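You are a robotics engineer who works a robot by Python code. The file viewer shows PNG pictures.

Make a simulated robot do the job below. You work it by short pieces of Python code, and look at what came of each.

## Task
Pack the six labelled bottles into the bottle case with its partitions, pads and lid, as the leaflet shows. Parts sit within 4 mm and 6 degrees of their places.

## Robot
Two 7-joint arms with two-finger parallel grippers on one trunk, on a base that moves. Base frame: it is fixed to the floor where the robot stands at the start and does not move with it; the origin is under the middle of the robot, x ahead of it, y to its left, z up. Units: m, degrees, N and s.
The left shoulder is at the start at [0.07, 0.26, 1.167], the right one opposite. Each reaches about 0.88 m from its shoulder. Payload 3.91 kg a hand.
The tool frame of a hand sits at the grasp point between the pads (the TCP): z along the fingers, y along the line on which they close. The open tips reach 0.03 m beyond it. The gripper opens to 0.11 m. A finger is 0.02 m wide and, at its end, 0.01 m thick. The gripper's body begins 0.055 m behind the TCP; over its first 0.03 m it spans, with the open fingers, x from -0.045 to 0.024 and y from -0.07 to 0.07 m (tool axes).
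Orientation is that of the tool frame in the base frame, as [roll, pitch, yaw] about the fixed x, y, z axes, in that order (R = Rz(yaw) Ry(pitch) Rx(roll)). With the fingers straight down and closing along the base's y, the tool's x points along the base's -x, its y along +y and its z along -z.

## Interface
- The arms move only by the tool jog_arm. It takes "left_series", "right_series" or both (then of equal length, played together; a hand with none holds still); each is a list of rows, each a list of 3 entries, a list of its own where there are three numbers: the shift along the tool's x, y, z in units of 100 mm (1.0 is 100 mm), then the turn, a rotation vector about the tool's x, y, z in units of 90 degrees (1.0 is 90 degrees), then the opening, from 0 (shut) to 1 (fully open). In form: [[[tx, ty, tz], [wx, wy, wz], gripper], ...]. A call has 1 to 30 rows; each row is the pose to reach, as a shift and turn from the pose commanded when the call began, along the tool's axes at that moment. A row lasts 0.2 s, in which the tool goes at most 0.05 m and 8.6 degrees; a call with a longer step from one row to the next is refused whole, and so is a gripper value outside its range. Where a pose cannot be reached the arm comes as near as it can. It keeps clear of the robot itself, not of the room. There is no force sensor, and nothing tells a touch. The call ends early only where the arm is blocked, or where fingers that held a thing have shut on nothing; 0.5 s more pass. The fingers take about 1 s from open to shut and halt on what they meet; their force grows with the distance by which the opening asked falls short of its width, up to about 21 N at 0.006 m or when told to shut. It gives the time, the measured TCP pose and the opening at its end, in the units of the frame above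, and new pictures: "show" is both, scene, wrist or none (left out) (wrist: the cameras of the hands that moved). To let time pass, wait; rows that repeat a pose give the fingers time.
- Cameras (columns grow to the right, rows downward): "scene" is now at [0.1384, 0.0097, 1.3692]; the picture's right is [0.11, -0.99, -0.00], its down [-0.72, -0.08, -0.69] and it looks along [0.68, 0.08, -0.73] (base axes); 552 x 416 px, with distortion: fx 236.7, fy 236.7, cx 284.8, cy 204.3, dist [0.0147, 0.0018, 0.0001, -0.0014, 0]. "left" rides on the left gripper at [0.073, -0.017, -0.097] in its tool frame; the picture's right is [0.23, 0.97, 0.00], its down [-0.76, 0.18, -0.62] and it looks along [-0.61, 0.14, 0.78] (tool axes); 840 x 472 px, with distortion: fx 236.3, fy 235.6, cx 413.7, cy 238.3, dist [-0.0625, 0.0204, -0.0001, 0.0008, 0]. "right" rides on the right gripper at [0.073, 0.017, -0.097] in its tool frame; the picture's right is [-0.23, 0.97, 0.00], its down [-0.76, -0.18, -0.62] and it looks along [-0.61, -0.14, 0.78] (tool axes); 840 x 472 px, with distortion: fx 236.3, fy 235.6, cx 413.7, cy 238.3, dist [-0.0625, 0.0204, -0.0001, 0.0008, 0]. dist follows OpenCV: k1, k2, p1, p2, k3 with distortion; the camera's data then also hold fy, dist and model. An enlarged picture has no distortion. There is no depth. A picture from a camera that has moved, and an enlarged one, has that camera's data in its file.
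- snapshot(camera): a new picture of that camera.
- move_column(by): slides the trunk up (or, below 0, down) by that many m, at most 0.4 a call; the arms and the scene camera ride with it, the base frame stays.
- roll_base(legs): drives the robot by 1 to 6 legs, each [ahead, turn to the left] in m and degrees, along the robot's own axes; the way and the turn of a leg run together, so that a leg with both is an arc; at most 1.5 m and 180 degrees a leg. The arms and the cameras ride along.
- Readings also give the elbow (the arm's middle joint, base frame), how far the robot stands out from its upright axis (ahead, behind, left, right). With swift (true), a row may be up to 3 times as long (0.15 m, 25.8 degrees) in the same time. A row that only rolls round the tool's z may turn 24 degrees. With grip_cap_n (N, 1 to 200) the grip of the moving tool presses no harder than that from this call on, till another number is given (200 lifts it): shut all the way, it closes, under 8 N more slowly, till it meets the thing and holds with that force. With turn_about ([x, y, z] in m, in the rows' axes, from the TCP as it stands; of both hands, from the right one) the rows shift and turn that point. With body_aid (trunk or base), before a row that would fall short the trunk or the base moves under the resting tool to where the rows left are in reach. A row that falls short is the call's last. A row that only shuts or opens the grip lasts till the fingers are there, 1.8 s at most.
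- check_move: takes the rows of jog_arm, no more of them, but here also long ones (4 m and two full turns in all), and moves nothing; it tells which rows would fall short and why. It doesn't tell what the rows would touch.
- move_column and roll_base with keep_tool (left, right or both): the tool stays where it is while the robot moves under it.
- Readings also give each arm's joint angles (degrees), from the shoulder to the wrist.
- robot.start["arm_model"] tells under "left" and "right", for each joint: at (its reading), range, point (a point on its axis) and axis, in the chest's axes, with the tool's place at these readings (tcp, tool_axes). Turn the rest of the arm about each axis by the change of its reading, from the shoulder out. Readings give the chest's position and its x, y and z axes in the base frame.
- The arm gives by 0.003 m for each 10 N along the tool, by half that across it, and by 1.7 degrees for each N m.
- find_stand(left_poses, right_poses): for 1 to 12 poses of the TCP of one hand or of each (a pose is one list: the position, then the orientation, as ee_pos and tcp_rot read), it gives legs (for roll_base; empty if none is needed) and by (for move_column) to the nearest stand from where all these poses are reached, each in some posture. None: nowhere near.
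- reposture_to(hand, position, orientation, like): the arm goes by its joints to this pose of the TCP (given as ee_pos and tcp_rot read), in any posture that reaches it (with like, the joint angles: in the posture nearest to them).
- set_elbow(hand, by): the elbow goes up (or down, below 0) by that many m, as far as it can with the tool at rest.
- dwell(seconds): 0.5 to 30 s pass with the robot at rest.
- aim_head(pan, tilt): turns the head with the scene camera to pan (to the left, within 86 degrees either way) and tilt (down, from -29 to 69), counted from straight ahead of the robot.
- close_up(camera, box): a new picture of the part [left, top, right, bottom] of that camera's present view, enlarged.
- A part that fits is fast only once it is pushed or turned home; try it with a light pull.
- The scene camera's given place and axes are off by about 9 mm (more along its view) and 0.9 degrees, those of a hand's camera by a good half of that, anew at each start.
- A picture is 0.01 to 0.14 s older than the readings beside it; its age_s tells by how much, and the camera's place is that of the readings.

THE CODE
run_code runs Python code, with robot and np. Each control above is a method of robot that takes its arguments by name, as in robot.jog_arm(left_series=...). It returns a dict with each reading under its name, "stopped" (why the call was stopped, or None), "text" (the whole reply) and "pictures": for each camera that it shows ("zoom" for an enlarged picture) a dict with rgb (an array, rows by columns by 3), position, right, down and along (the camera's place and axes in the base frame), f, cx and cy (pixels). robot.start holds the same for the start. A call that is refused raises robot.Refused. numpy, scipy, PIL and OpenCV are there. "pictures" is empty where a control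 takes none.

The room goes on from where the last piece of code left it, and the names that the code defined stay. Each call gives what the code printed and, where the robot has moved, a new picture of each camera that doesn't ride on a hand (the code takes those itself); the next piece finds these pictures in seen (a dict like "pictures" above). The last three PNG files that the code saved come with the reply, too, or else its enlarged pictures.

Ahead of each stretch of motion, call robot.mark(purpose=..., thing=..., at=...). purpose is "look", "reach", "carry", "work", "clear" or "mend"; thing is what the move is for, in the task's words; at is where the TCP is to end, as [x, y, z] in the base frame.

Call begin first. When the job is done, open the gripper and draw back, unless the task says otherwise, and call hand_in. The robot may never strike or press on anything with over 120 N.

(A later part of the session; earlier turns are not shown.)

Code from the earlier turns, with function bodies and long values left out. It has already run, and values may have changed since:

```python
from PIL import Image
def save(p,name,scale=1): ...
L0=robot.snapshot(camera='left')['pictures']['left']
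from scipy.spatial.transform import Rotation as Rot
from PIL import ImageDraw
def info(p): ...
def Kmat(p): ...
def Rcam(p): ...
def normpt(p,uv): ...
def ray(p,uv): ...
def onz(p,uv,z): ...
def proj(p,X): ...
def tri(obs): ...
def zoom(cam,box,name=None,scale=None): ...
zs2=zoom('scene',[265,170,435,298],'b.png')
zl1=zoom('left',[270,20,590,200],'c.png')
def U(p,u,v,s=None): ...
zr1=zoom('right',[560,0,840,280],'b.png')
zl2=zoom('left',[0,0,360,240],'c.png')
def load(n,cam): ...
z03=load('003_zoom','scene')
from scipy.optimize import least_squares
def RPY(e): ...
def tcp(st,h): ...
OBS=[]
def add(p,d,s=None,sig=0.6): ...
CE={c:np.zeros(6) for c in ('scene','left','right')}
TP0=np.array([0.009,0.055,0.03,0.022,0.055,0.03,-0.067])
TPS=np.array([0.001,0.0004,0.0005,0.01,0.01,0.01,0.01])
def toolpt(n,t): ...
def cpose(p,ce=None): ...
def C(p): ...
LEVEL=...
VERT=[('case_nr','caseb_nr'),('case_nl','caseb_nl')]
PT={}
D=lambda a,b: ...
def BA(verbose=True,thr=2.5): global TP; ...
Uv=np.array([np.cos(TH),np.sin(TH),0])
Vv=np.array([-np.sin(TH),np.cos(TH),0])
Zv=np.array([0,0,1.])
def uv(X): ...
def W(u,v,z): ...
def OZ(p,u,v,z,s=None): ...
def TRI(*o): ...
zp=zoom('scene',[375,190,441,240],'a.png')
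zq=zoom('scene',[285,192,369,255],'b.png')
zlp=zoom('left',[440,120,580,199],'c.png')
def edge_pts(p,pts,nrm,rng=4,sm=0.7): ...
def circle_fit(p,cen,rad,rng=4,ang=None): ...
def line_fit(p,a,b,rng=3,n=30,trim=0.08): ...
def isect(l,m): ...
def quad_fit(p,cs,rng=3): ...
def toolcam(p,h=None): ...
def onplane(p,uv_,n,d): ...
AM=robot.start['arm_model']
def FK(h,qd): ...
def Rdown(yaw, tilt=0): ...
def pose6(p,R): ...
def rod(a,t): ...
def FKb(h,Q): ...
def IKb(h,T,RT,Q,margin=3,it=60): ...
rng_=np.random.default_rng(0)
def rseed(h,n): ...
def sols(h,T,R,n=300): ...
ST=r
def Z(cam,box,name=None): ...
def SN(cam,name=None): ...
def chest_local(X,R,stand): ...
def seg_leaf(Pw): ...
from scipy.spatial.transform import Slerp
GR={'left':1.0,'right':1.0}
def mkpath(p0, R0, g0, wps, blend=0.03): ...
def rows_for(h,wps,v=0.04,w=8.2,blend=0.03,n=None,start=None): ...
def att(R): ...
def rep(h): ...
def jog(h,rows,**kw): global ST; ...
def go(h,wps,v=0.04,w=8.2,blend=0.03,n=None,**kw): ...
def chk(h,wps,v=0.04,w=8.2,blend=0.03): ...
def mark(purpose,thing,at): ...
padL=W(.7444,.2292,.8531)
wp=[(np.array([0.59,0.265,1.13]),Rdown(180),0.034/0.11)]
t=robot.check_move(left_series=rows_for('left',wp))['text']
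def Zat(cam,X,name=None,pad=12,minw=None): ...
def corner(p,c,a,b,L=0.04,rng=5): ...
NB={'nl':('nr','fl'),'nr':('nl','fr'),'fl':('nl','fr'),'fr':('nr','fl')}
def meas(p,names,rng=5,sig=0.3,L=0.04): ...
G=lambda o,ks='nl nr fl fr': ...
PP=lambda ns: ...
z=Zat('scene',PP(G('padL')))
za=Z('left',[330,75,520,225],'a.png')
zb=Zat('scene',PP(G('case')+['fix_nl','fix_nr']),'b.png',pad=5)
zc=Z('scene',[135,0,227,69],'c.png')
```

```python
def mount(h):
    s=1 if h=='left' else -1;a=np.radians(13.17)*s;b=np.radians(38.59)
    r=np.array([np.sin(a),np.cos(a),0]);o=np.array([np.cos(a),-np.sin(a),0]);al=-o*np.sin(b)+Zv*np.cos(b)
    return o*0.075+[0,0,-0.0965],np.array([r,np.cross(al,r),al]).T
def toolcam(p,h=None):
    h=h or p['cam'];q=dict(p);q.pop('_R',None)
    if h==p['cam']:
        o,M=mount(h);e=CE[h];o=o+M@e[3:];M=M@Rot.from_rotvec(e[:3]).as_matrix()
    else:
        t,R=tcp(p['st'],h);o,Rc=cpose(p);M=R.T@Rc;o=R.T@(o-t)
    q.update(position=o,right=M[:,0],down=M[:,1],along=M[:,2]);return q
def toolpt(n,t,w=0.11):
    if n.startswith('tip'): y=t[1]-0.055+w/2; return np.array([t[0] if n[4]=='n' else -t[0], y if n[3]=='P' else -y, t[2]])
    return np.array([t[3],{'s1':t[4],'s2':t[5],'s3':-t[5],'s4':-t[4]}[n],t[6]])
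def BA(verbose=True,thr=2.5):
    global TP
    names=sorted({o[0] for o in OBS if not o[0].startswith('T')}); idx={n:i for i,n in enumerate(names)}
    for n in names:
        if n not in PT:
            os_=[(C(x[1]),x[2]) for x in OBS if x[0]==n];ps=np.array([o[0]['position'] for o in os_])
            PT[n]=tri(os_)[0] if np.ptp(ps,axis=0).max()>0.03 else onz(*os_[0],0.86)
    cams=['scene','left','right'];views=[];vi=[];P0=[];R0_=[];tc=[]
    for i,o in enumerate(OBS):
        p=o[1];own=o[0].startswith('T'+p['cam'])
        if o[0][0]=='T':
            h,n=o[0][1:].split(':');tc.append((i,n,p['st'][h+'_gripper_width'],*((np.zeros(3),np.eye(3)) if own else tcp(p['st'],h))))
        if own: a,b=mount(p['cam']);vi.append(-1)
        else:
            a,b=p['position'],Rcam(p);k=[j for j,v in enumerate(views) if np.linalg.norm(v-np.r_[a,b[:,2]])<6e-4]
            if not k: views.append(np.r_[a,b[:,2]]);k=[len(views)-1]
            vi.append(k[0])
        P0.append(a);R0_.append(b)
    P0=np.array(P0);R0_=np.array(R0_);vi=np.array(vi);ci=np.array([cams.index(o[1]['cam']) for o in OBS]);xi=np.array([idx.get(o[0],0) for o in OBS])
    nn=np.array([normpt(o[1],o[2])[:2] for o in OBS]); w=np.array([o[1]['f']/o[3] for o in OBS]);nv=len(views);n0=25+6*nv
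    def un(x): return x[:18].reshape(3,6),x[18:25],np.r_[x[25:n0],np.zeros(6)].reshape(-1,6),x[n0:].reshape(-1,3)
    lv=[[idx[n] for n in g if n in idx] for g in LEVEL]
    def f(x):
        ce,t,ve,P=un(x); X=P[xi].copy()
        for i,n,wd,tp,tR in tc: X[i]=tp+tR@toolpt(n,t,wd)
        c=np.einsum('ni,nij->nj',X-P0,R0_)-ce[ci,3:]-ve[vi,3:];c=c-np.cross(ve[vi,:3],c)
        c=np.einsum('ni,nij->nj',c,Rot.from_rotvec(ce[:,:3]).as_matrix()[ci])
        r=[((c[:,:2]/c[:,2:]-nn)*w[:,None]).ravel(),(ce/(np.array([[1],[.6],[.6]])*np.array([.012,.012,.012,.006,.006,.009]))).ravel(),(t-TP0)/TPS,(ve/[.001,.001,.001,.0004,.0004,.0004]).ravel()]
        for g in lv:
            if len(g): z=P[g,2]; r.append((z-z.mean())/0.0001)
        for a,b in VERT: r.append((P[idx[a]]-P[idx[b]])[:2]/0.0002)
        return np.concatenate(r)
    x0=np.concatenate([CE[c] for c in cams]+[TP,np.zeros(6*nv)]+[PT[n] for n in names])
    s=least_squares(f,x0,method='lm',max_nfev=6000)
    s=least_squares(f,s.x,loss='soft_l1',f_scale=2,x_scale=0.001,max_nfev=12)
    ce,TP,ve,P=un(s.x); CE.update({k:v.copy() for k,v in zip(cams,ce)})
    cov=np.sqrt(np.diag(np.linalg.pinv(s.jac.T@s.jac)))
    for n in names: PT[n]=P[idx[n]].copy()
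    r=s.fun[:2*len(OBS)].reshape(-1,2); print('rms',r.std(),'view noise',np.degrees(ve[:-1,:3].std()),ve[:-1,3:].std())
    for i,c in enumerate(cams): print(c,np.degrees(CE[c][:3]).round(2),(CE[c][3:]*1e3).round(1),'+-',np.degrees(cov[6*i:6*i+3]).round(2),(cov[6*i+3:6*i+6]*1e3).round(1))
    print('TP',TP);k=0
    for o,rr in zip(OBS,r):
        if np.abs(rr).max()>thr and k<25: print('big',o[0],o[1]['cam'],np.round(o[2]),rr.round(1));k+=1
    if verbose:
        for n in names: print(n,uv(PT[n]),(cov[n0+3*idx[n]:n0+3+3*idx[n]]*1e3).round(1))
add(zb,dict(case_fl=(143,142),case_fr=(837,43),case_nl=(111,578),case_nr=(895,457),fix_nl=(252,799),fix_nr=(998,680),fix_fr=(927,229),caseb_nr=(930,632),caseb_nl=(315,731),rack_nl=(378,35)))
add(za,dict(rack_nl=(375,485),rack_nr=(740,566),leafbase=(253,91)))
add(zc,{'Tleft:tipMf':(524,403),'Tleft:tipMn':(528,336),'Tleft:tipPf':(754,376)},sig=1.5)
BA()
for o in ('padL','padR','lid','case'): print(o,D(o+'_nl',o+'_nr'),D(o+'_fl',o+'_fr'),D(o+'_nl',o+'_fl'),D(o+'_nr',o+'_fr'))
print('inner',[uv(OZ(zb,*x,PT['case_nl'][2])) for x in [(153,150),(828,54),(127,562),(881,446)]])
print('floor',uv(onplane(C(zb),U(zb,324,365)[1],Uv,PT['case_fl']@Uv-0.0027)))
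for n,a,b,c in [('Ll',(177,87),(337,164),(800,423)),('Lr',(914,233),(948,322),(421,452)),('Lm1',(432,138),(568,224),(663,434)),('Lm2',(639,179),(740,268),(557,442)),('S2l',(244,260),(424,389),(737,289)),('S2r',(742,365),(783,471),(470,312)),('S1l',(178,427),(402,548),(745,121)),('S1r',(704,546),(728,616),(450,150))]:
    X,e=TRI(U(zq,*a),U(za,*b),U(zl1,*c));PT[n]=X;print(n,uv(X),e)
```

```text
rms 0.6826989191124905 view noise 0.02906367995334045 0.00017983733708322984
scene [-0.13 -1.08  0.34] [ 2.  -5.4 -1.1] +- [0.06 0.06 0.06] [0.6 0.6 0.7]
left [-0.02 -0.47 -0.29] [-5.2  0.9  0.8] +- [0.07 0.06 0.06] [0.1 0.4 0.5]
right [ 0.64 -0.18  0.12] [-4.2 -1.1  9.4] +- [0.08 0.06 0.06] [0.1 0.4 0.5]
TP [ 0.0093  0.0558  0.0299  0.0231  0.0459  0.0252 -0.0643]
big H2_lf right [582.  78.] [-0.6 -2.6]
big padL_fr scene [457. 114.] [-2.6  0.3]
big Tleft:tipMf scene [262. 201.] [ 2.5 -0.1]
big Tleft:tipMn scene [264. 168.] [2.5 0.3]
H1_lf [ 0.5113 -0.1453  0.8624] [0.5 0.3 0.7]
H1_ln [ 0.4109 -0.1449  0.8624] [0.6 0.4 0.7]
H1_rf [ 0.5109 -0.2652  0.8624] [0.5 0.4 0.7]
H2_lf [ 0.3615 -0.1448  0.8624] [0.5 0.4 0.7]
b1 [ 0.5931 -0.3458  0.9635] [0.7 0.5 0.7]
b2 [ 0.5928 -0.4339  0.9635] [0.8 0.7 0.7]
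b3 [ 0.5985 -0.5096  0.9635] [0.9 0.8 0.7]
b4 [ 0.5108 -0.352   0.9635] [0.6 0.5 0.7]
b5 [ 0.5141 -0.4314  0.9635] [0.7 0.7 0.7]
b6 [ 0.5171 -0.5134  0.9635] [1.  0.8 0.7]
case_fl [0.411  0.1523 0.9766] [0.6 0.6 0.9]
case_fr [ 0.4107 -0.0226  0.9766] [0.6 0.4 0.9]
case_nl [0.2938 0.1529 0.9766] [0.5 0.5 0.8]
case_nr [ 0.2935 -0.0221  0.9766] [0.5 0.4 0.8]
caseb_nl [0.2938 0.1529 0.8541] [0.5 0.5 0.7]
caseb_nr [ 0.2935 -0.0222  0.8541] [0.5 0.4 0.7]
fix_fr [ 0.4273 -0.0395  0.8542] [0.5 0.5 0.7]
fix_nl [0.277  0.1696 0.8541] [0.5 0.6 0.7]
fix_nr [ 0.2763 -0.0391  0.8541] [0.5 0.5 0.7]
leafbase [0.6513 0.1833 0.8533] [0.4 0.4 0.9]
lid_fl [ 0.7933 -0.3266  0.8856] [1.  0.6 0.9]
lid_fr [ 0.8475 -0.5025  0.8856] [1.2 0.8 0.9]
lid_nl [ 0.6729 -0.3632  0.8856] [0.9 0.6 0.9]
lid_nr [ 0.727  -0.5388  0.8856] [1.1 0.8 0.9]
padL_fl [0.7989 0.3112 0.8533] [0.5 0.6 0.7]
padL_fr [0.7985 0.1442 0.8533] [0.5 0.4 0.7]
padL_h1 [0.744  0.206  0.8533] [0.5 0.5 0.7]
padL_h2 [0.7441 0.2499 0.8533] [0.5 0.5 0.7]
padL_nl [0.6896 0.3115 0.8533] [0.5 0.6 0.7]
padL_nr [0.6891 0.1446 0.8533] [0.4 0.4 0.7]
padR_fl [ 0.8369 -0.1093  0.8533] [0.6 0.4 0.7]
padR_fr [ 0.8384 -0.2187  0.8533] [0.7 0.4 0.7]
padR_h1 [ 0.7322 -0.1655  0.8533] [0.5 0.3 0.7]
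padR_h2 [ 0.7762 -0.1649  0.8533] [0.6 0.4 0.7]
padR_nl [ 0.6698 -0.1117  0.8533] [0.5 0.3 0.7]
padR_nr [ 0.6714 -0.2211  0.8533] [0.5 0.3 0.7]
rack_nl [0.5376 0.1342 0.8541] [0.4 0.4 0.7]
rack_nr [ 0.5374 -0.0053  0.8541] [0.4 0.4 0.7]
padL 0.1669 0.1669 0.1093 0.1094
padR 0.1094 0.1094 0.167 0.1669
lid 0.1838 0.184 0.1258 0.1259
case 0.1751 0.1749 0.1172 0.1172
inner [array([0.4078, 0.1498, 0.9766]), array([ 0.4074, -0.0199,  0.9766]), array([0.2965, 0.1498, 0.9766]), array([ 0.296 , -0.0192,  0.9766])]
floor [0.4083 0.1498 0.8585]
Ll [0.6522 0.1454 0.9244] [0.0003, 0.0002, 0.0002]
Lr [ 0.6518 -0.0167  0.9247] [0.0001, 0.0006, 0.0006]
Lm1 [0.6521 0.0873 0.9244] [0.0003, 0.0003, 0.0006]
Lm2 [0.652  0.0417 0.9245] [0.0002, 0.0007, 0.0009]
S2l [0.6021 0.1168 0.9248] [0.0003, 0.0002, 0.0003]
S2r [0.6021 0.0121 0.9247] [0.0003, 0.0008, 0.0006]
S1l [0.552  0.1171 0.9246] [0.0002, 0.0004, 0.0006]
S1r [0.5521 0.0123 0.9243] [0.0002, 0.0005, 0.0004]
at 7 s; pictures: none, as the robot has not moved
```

```python
padL=(PT['padL_h1']+PT['padL_h2'])/2
mark('reach','bottom pad',padL+[0,0,0.028])
ST=robot.roll_base(legs=[[0.06,0]]);print(ST['text'])
rep('left')
print(robot.check_move(left_series=rows_for('left',[(W(.744,.20,1.03),Rdown(180)),(padL*[1,1,0]+[0,0,.95],)]))['text'])
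z=Zat('scene',PP(G('padR')));n=len(OBS);meas(z,G('padR','nl nr fl fr h1 h2'),10);del OBS[n:]
SN('left','a.png');
```

```text
t: 9.1
left_ee_pos: [0.647, 0.2643, 1.1297]
left_tcp_rot: [179.9, -0.1, 17.6]
left_gripper_width: 0.0337
left_joint angles: [134.6, 17.1, -137.9, 79.4, -67.5, 47.0, -18.9]
left_elbow: [0.4078, 0.3497, 1.4084]
right_ee_pos: [0.4194, -0.5265, 1.1732]
right_tcp_rot: [-180.0, 0.1, 180.0]
right_gripper_width: 0.1099
right_joint angles: [155.4, 0.8, 117.1, 110.9, 35.4, 51.1, 148.2]
right_elbow: [0.3015, -0.2904, 1.5042]
trunk travel left (down, up): [-0.678, 0.262]
robot x, y, heading: [0.0588, -0.0034, 0.1]
stands out: [0.679, 0.284, 0.433, 0.597]
chest position: [0.0577, -0.0002, 1.1684]
chest axes: [[1.0, 0.0, 0.0029], [0.0, 1.0, 0.0], [-0.0029, 0.0, 1.0]]
head pan, tilt: [8.0, 63.0]
left uvz [0.6965 0.0575 1.1297] yaw,lean [-179.9    0.1   -0.1] w 0.0337 q [134.6, 17.1, -137.9, 79.4, -67.5, 47.0, -18.9] chest z 1.1684 t 9.1 
every row is in reach
padR_nl [195.7 341.1] [-0.   0.7] 0.05
padR_nr [421.8 308. ] [-0.1  0.6] 0.06
padR_fl [141.3 109.5] [0.1 0.7] 0.04
padR_fr [345.1  81.9] [-0.   0.7] 0.04
padR_h1 [283.5 234.4] [-0.   0.6] 0.05
padR_h2 [266.4 174.3] [0.  0.7] 0.05
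at 9 s; pictures: scene, a.png
```

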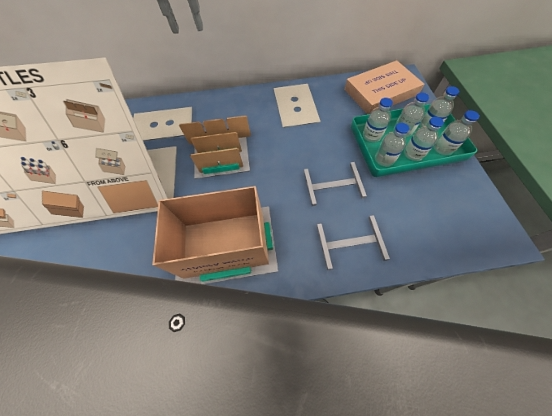

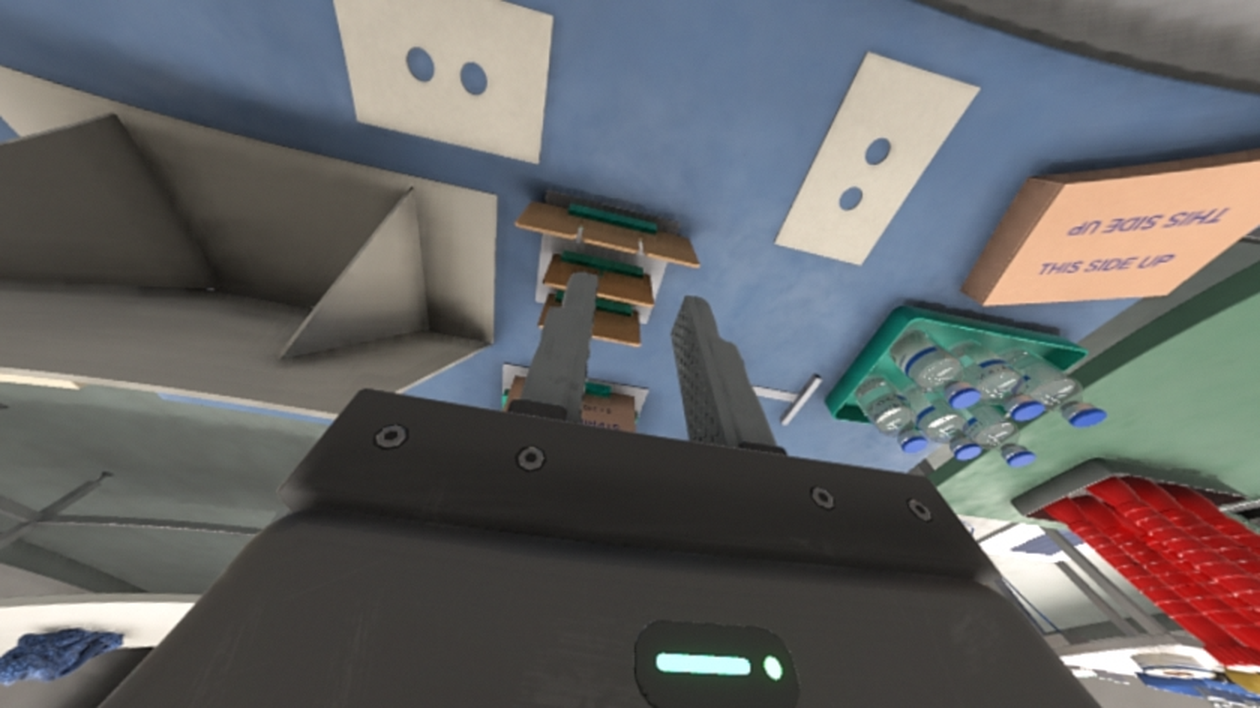

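```python
z=Zat('left',PP(G('padR')));meas(z,G('padR','nl nr fl fr h1 h2'),6)
z=Z('left',[200,0,410,118]);meas(z,G('padL','nl nr fr'),6)
d=PT['padL_nl']+PT['padL_fl']-PT['padL_nr']-PT['padL_fr'];yawL=np.degrees(np.arctan2(-d@Uv,d@Vv));print(yawL)
go('left',[(W(.744,.20,1.03),Rdown(180+yawL)),(padL*[1,1,0]+[0,0,.95],)])
def armw(h,q=None):
    t,R,P,A=FKb(h,np.radians([q if q is not None else ST[h+'_joint angles']]));return P[0]@np.array(ST['chest axes'])+ST['chest position']
print(np.array([uv(x) for x in armw('left')]),seg_leaf(armw('left')))
Rb=np.array(ST['chest axes']).T
Q,e,P=IKb('left',[Rb.T@(padL*[1,1,0]+[0,0,.88]-ST['chest position'])],Rb.T@Rdown(180),np.radians([ST['left_joint angles']]))
print(np.degrees(Q),e,seg_leaf(armw('left',np.degrees(Q[0]))))
SN('left','a.png');Z('scene',[40,0,240,150],'b.png');
```

```text
padR_nl [222.9 406.1] [-1.2  3.2] 0.03
padR_nr [384.5 443.7] [-1.7  3.1] 0.05
padR_fl [406.2  40.7] [-1.9  5.8] 0.04
padR_fr [615.5 109. ] [-2.4  5.2] 0.03
padR_h1 [367.6 320.3] [-1.8  3.9] 0.03
padR_h2 [421.3 230.2] [-2.   4.6] 0.04
padL_nl [163.1 316.6] [1.3 6.4] 0.05
padL_nr [636.6 440.3] [-0.   5.9] 0.13
padL_fr [668.2  42.2] [-0.1  5. ] 0.2
-0.1516243869433949
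left uvz [0.7473 0.2276 0.9493] yaw,lean [180.   -0.1  -0. ] w 0.0337 q [113.9, 41.0, -130.4, 77.5, -70.1, 22.6, -38.3] chest z 1.167 t 11.5 
[[0.1814 0.1406 1.1671]
 [0.2031 0.2095 1.1671]
 [0.3002 0.2571 1.2018]
 [0.5427 0.3441 1.2706]
 [0.7243 0.2097 1.2095]
 [0.7476 0.2282 1.1378]
 [0.7476 0.2281 1.0828]] 0.12602125229055858
[[ 106.3898   41.6403 -130.2563   77.7659  -63.7228   17.8779  -36.5331]] [0.] 0.07735541786831114
at 12 s; pictures: scene, a.png, b.png
```

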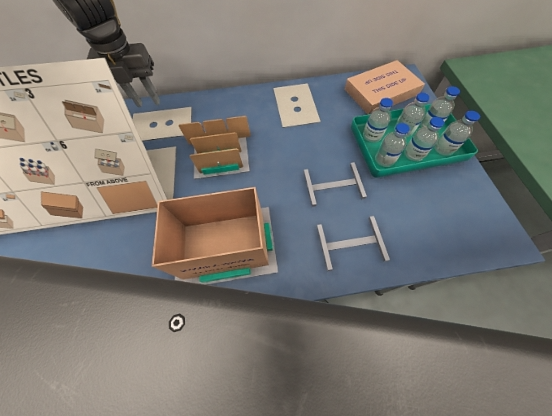

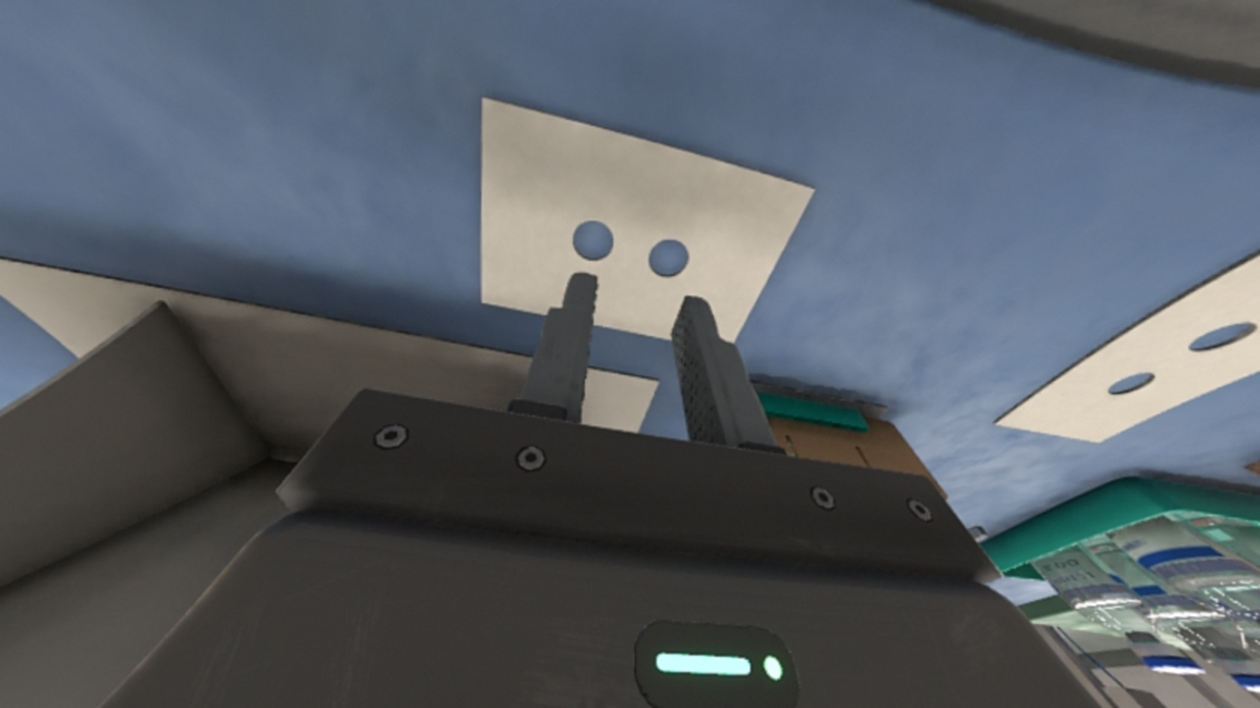

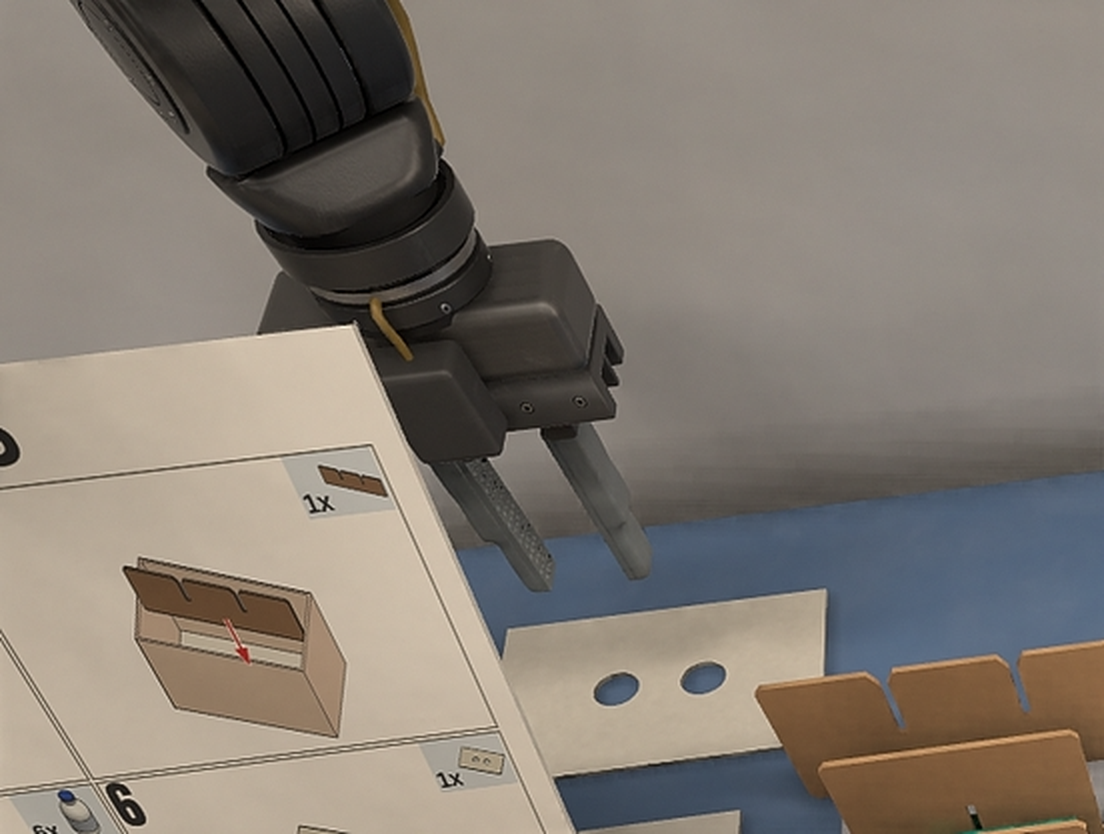

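```python
z1=Zat('left',PP(G('padL')));meas(z1,G('padL','nl nr fl fr h1 h2'),7,L=0.03)
BA(False)
for n in G('padL','nl nr fl fr h1 h2'): print(n,uv(PT[n]))
def seg(a,b,n=25,t0=0.05,t1=0.95):
    a=np.array(a,float);b=np.array(b,float);t=np.linspace(t0,t1,n)[:,None];return np.c_[a+(b-a)*t,np.tile((b-a)/np.linalg.norm(b-a),(n,1))]
def circ(c,r,n=36,a0=0,a1=360):
    a=np.radians(np.linspace(a0,a1,n,endpoint=False));return np.c_[np.array(c)+r*np.c_[np.cos(a),np.sin(a),0*a],-np.sin(a),np.cos(a),0*a]
def rect(hx,hy,z=0,n=25,sides='xXyY'):
    S={'x':([-hx,-hy,z],[-hx,hy,z]),'X':([hx,-hy,z],[hx,hy,z]),'y':([-hx,-hy,z],[hx,-hy,z]),'Y':([-hx,hy,z],[hx,hy,z])}
    return np.concatenate([seg(*S[k],n) for k in sides])
PADM=np.r_[rect(.0547,.0835),circ([0,.022,0],.01152),circ([0,-.022,0],.01152)]
def fitpose(qs,Ms,t,R,dof=(0,1,2,5),rngs=(8,3,2),show=None,minst=3):
    # qs: cameras in some frame; model pose (t,R) in that frame; dof along the model's axes
    if isinstance(qs,dict): qs=[qs]
    if not isinstance(Ms,list): Ms=[Ms]*len(qs)
    t=np.array(t,float);dof=list(dof)
    for rg in rngs:
        dat=[]
        for q,M in zip(qs,Ms):
            X=t+M[:,:3]@R.T;P=proj(q,X);T=proj(q,X+1e-4*M[:,3:]@R.T)-P;N=np.c_[T[:,1],-T[:,0]];N/=np.linalg.norm(N,axis=1)[:,None]
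            H,Wd=q['rgb'].shape[:2];k=(P>5).all(1)&(P[:,0]<Wd-6)&(P[:,1]<H-6)&((X-q['position'])@q['along']>0.01)
            E,s=edge_pts(q,P[k],N[k],rg);j=s>minst;dat.append((q,M[k][j],E[j],N[k][j]))
        def ap(x):
            d=np.zeros(6);d[dof]=x;return t+R@d[:3],R@Rot.from_rotvec(d[3:]).as_matrix()
        def f(x):
            tt,RR=ap(x);return np.concatenate([((proj(q,tt+M[:,:3]@RR.T)-E)*N).sum(1) for q,M,E,N in dat])
        s=least_squares(f,np.zeros(len(dof)),loss='cauchy',f_scale=rg/7,x_scale=1e-3);t,R=ap(s.x)
    inl=np.abs(s.fun)<0.7;print('  inliers',inl.sum(),'/',len(inl),'rms',s.fun[inl].std().round(2))
    if show:
        o=0
        for i,(q,M,E,N) in enumerate(dat):
            sc=2 if q['cam']=='scene' else 1.5;im=Image.fromarray(q['rgb']);im=im.resize((int(im.width*sc),int(im.height*sc)),Image.LANCZOS);dr=ImageDraw.Draw(im)
            for e,k in zip((proj(q,t+M[:,:3]@R.T)+.5)*sc-.5,inl[o:]): dr.ellipse([e[0]-1.5,e[1]-1.5,e[0]+1.5,e[1]+1.5],fill='lime' if k else 'red')
            o+=len(E)
            if i<len(show): im.save(show[i]+'.png')
    return t,R
def intool(h,X,R):
    p,Rt=tcp(ST,h);return Rt.T@(X-p),Rt.T@R
def RZ(a): return Rot.from_euler('z',a,degrees=True).as_matrix()
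eul=lambda R: Rot.from_matrix(R).as_euler('xyz',degrees=True).round(2)
padL=(PT['padL_h1']+PT['padL_h2'])/2
t,R=intool('left',padL,Rdown(180+yawL));print(t,eul(R))
t1,R1=fitpose(toolcam(z1),PADM,t,R,show='a');print(t1,eul(R1))
t1,R1=fitpose(toolcam(z1),PADM,t,R,dof=range(6));print(t1,eul(R1))
```

```text
padL_nl [160.  366.8] [ 1.4 -0.2] 0.03
padL_nr [542.2 445.3] [-1.6  0.2] 3.16
padL_fl [155.4  36.6] [1.7 1.8] 0.08
padL_fr [683.5 185.7] [-2.3  0.4] 0.04
padL_h1 [450.3 299.8] [-0.1 -0.1] 0.03
padL_h2 [333.7 272.4] [0.6 0.2] 0.04
rms 0.7172743537129899 view noise 0.03306884875833776 0.000322302762680291
scene [-0.13 -1.07  0.35] [ 1.9 -5.2 -1.5] +- [0.05 0.05 0.06] [0.6 0.6 0.6]
left [-0.06 -0.45 -0.31] [-5.3  0.8  0.4] +- [0.05 0.05 0.05] [0.1 0.3 0.5]
right [ 0.62 -0.19  0.12] [-4.2 -1.2  9.1] +- [0.08 0.06 0.06] [0.1 0.3 0.5]
TP [ 0.0093  0.0559  0.0299  0.0233  0.046   0.0253 -0.0644]
big H2_lf right [582.  78.] [-0.6 -2.8]
big padL_fr scene [457. 114.] [-3.3 -0.3]
big padL_fr left [668.  42.] [-0.3  2.9]
padL_nl [0.6891 0.3114 0.8534]
padL_nr [0.6887 0.1445 0.8535]
padL_fl [0.7987 0.3113 0.8534]
padL_fr [0.7985 0.1444 0.8533]
padL_h1 [0.7437 0.206  0.8534]
padL_h2 [0.7438 0.2499 0.8534]
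[-0.0034 -0.0003  0.0959] [0.   0.1  0.15]
  inliers 161 / 162 rms 0.17
[-0.0029 -0.0004  0.0967] [0.   0.1  0.19]
  inliers 160 / 162 rms 0.14
[-0.0029 -0.0004  0.0967] [ 0.04 -0.05  0.2 ]
at 12 s; pictures: a.png
```

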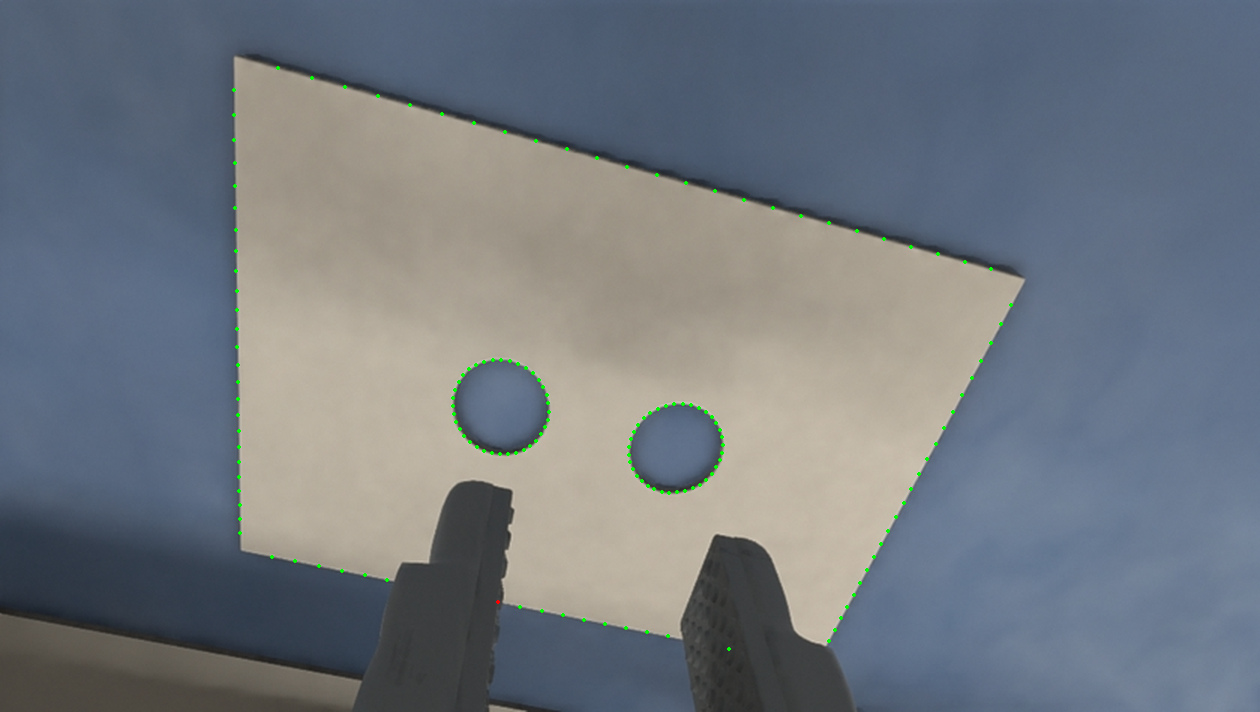

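```python
def rel(h,d,rv=(0,0,0),g=None,n=None,v=0.03,**kw):
    p,R=tcp(ST,h);return go(h,[(p+R@np.array(d,float),R@Rot.from_rotvec(rv,degrees=True).as_matrix(),g)],n=n,v=v,**kw)
rel('left',[-0.0029,-0.0004,0.0607],[0,0,0.2])
z1=Z('left',[270,100,620,297])
t1,R1=fitpose(toolcam(z1),PADM,[0,0,0.036],np.eye(3),dof=range(6),show='a');print(t1,eul(R1))
Z('left',[360,160,500,239],'b.png');zs=Zat('scene',PP(G('padL')),'c.png')
print(seg_leaf(armw('left')))
```

```text
left uvz [0.7449 0.2284 0.8893] yaw,lean [179.6  -0.2   0.1] w 0.0337 q [105.6, 42.5, -126.2, 77.0, -67.4, 16.8, -38.6] chest z 1.1668 t 12.8 
  inliers 129 / 135 rms 0.17
[-0.     -0.0003  0.0365] [ 0.    0.   -0.29]
0.08074909605176016
at 13 s; pictures: scene, a.png, b.png, c.png
```

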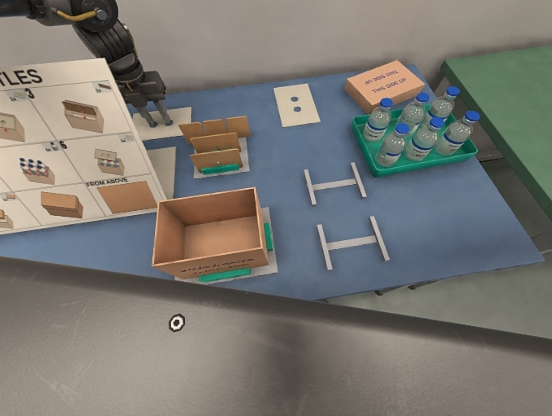

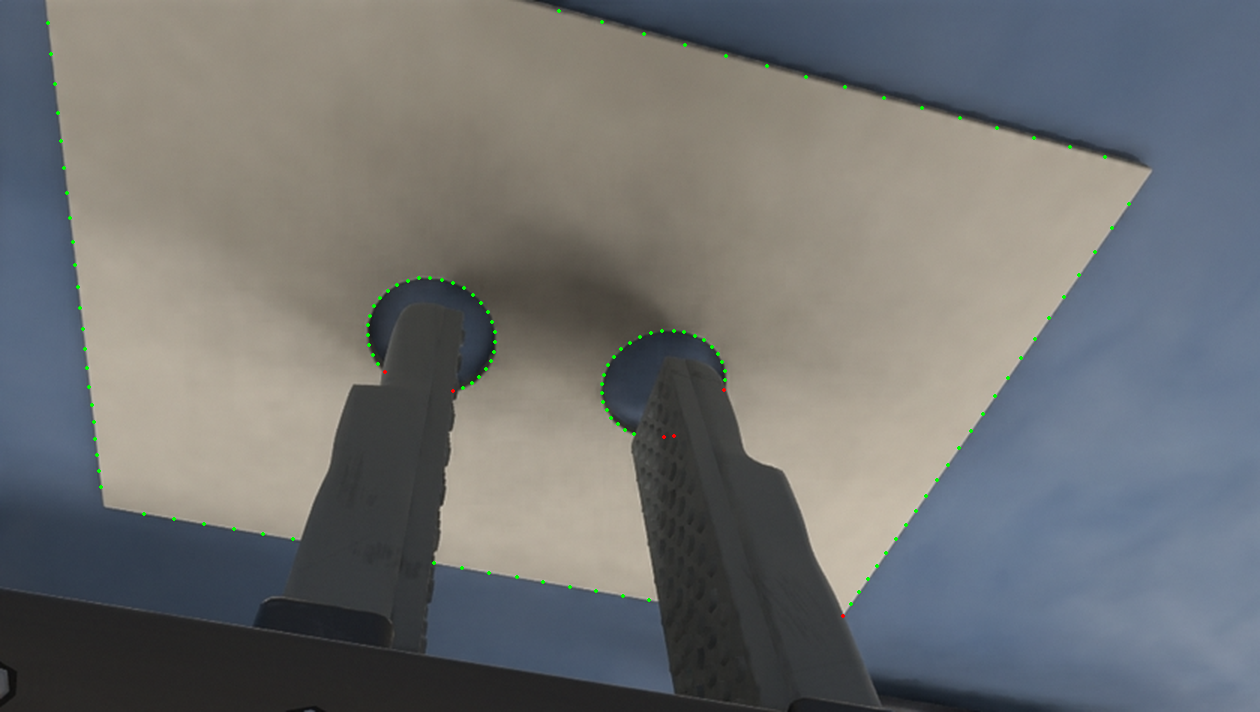

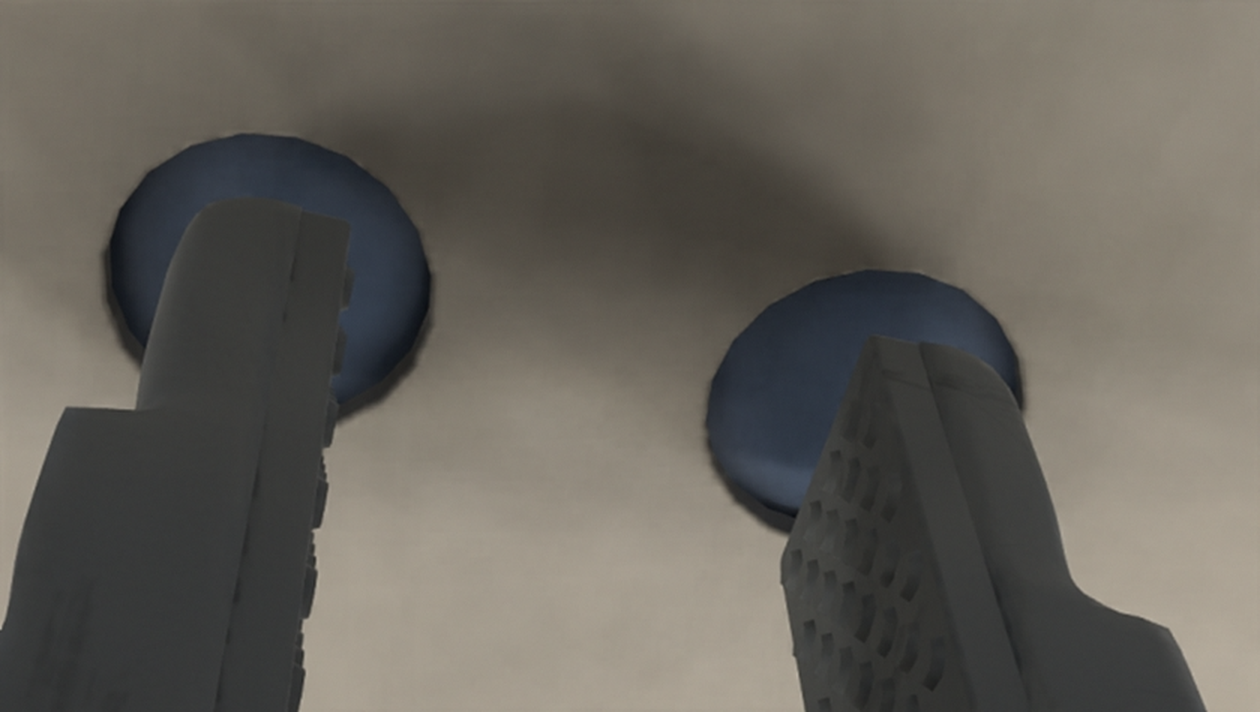

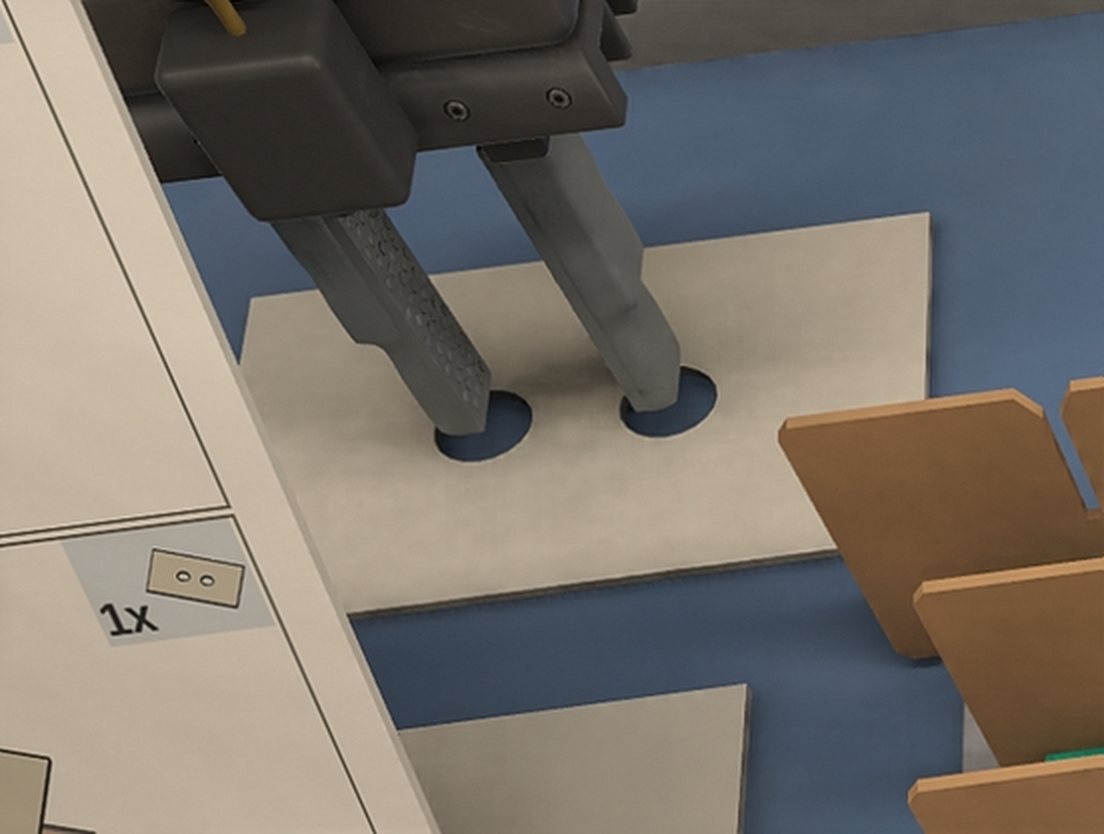

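```python
rel('left',[0,-0.0003,0.0092],[0,0,-0.15],n=4)
z1=Z('left',[270,100,620,297])
t1,R1=fitpose(toolcam(z1),PADM,[0,0,0.028],np.eye(3),dof=range(6));print(t1,eul(R1))
Z('left',[360,160,500,239],'b.png');zs=Zat('scene',PP(G('padL')),'c.png')
```

```text
left uvz [0.7446 0.2282 0.8803] yaw,lean [179.6  -0.1   0.1] w 0.0337 q [104.4, 42.4, -126.2, 76.6, -66.6, 16.3, -38.7] chest z 1.1668 t 13.9 
  inliers 125 / 135 rms 0.22
[-0.0004 -0.0001  0.0273] [-0.03  0.01 -0.27]
at 14 s; pictures: scene, b.png, c.png
```

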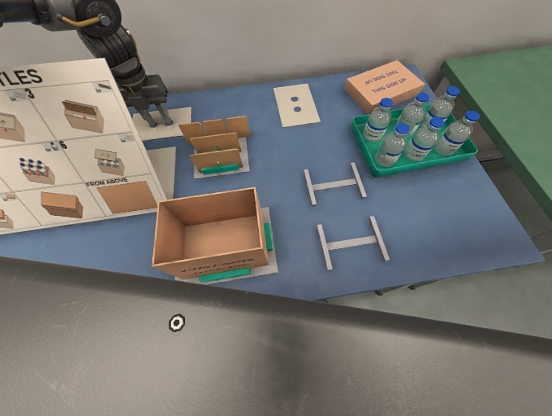

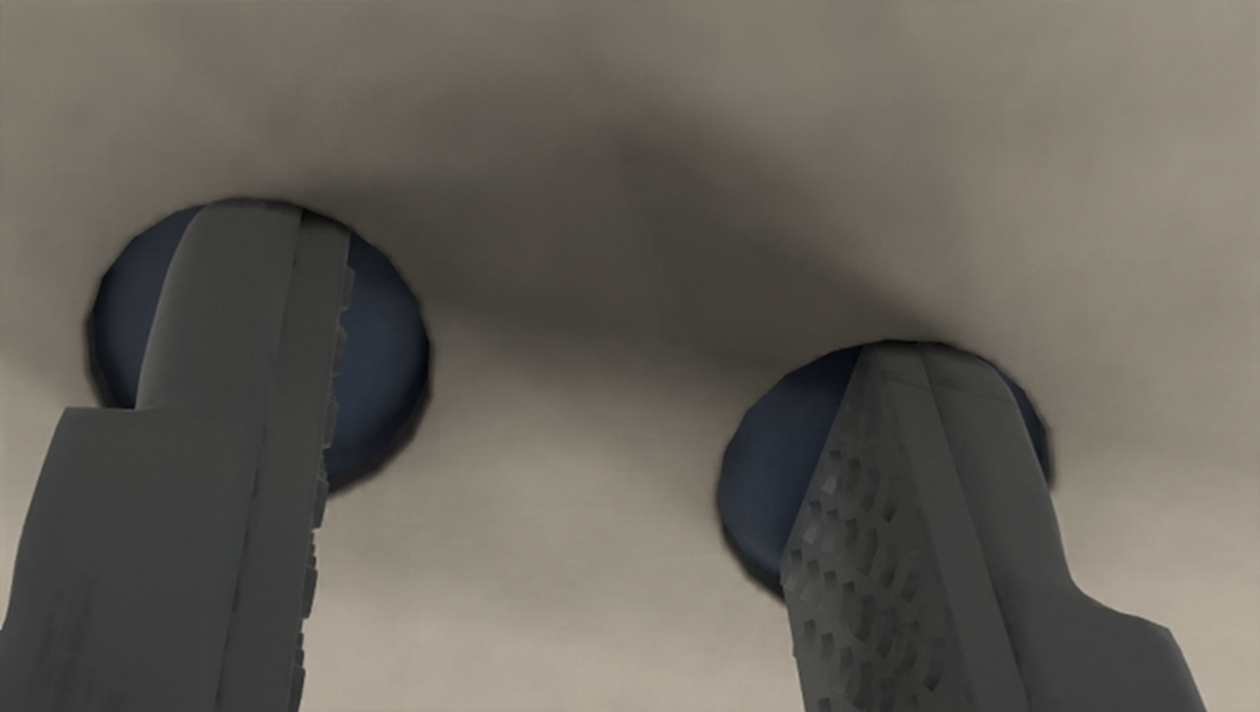

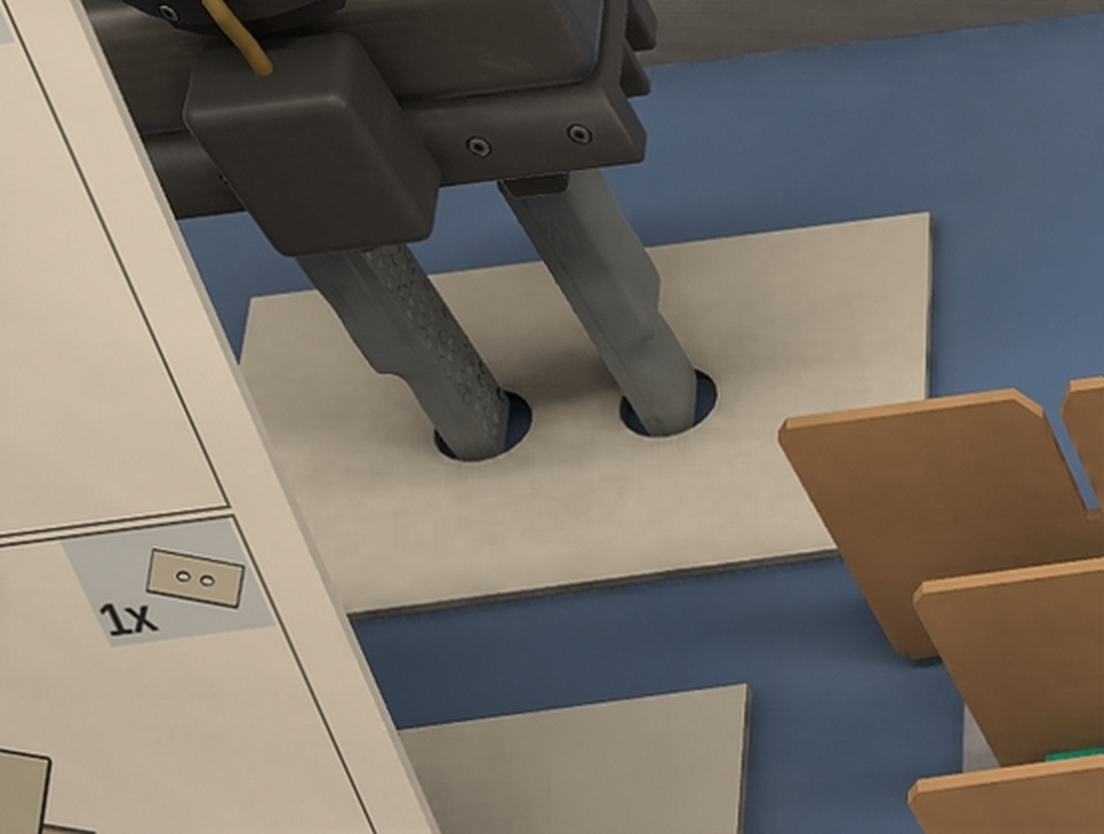

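```python
def grip(h,g,**kw): return jog(h,[[[0,0,0],[0,0,0],float(g)]],**kw)
grip('left',0,grip_cap_n=10)
z1=Z('left',[270,100,620,297])
t1,R1=fitpose(toolcam(z1),PADM,[0,0,0.028],np.eye(3),dof=range(6));print(t1,eul(R1))
CASE=PP(G('case')).mean(0);print(uv(CASE))
if ST['left_gripper_width']>0.02:
    mark('carry','bottom pad',CASE*[1,1,0]+[0,0,0.888])
    rel('left',[0,0,-0.06])
    z1=Z('left',[270,100,620,297])
    t1,R1=fitpose(toolcam(z1),PADM,[0,0,0.028],np.eye(3),dof=range(6),show='a');print(t1,eul(R1))
```

```text
left uvz [0.7446 0.2282 0.8803] yaw,lean [179.6  -0.1   0.1] w 0.0205 q [104.4, 42.4, -126.1, 76.7, -66.6, 16.2, -38.6] chest z 1.1668 t 15.5 
  inliers 109 / 120 rms 0.2
[-0.0004 -0.0001  0.0272] [-0.02 -0.07 -0.24]
[0.3518 0.0652 0.9768]
left uvz [0.7441 0.2274 0.9396] yaw,lean [179.6  -0.1   0.1] w 0.0205 q [110.9, 42.5, -125.2, 77.5, -72.9, 19.3, -39.8] chest z 1.1668 t 16.7 
  inliers 105 / 124 rms 0.2
[-0.0005 -0.0001  0.0273] [-0.04 -0.09 -0.12]
at 17 s; pictures: scene, a.png
```

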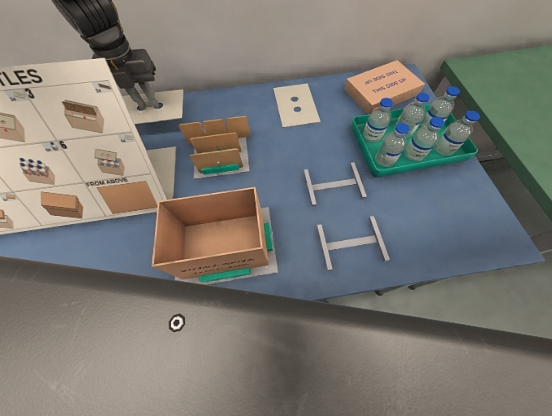

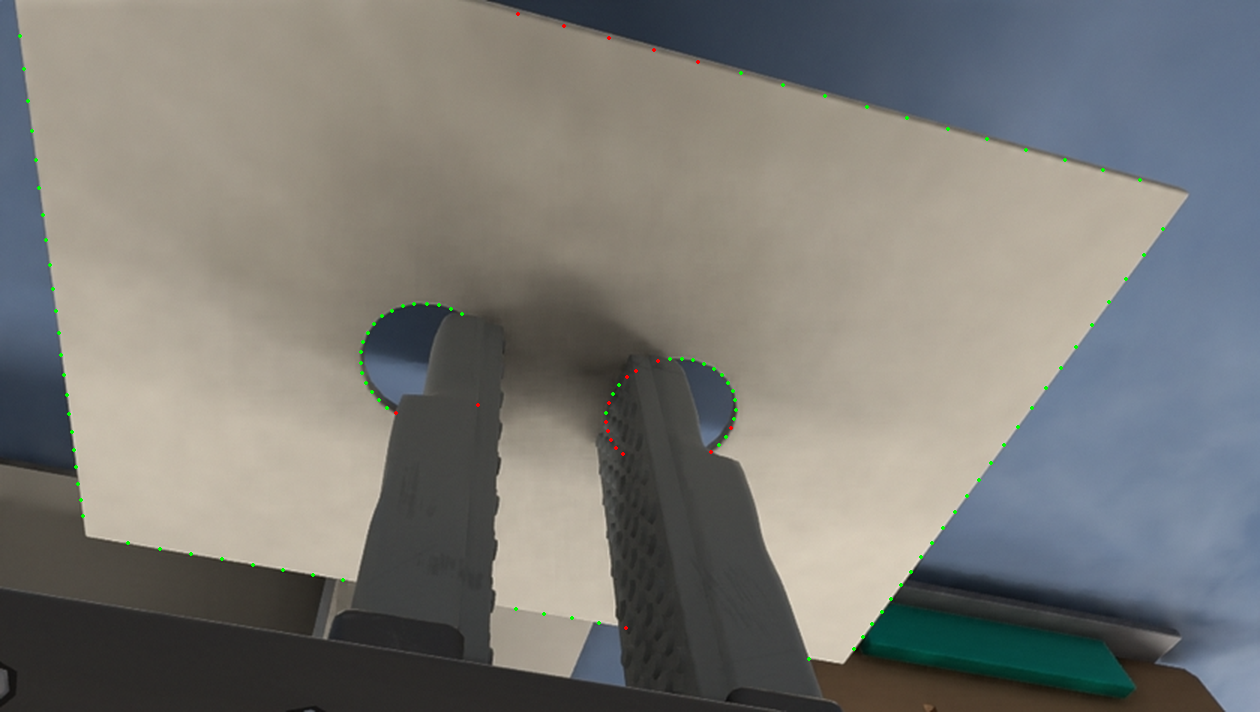

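```python
SEED={'left':np.radians([110,25,-120,100,-55,10,0]),'right':np.radians([110,-25,120,100,55,10,0])}
print(AM['right']['range'])
def best_margin(h,X,R,stand,mlist=(2,6,12,20)):
    T,Rl,o,Rb=chest_local(X,R,stand);res=-1;qq=None
    for m in mlist:
        Q,e,P=IKb(h,np.tile(T,(10,1)),Rl,SEED[h]+rng_.normal(0,.35,(10,7)),margin=m,it=30)
        k=(e<5e-4)&(Q[:,2]*SEED[h][2]>0)
        if not k.any(): break
        res=m;qq=np.degrees(Q[k][0]).round(0)
    return res,qq
SEED['right']=np.radians([110,25,120,100,55,10,0])
need=[('left',W(.352,.065,.888),180),('left',W(.352,.065,1.04),180),('left',W(.352,.093,.935),180),('left',W(.352,.065,1.06),90),('left',W(.652,.065,.93),90),('left',W(.62,.065,1.06),90),
('right',W(.324,.12,.985),90),('right',W(.324,.12,1.11),90),('right',W(.38,.12,1.11),90),('right',W(.6,-.51,.98),90),('right',W(.6,-.51,1.11),90),('right',W(.754,-.165,.88),90),('right',W(.352,.065,1.0),180)]
for z in (1.168,1.22):
  for hd in (0,5,10,15,20):
    print(z,hd,[best_margin(h,X,Rdown(y),(.055,-.018,hd,z))[0] for h,X,y in need])
for h,X,y in need: print(h,uv(X),y,best_margin(h,X,Rdown(y),(.055,-.018,10,1.168)))
```

```text
[[-66.0, 170.0], [-23.0, 147.0], [-147.0, 147.0], [2.0, 144.0], [-84.0, 84.0], [-115.0, 115.0], [-172.0, 172.0]]
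1.168 0 [2, 2, -1, 2, 20, 20, -1, -1, -1, 20, 20, 2, -1]
1.168 5 [6, 6, 2, 6, 12, 12, -1, -1, -1, 20, 20, 6, -1]
1.168 10 [12, 6, 6, 6, 6, 12, -1, -1, -1, 20, 20, 6, -1]
1.168 15 [12, 12, 6, 12, -1, 2, -1, -1, -1, 20, 20, 12, -1]
1.168 20 [12, 12, 12, 12, -1, -1, -1, -1, -1, 20, 20, 12, -1]
1.22 0 [6, -1, -1, 2, 20, 20, -1, -1, -1, 20, 20, -1, -1]
1.22 5 [6, 2, 2, 6, 12, 20, -1, -1, -1, 20, 20, 6, -1]
1.22 10 [12, 6, 6, 6, 6, 12, -1, -1, -1, 20, 20, 6, -1]
1.22 15 [12, 12, 12, 12, -1, 2, -1, -1, -1, 20, 20, 12, -1]
1.22 20 [6, 12, 12, 12, -1, -1, -1, -1, -1, 20, 20, 12, -1]
left [0.352 0.065 0.888] 180 (12, array([ 114.,   -9., -119.,  132.,  -50.,   -2.,   34.]))
left [0.352 0.065 1.04 ] 180 (6, array([130.,   2., -99., 133., -56.,  23.,  35.]))
left [0.352 0.093 0.935] 180 (6, array([ 125.,   -5., -121.,  137.,  -42.,    3.,   33.]))
left [0.352 0.065 1.06 ] 90 (6, array([ 143.,    1., -111.,  132.,  -39.,   27.,  -56.]))
left [0.652 0.065 0.93 ] 90 (6, array([ 111.,  -16., -138.,   62.,  -47.,   41., -104.]))
left [0.62  0.065 1.06 ] 90 (12, array([ 122.,  -11., -121.,   66.,  -68.,   43., -113.]))
right [0.324 0.12  0.985] 90 (-1, None)
right [0.324 0.12  1.11 ] 90 (-1, None)
right [0.38 0.12 1.11] 90 (-1, None)
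right [ 0.6  -0.51  0.98] 90 (20, array([128.,  15., 126.,  97.,  39.,  31.,  76.]))
right [ 0.6  -0.51  1.11] 90 (20, array([134.,   9., 111.,  89.,  61.,  44.,  88.]))
right [ 0.754 -0.165  0.88 ] 90 (6, array([105., -12., 141.,  62.,  51.,  33., 134.]))
right [0.352 0.065 1.   ] 180 (-1, None)
at 17 s; pictures: none, as the robot has not moved
```

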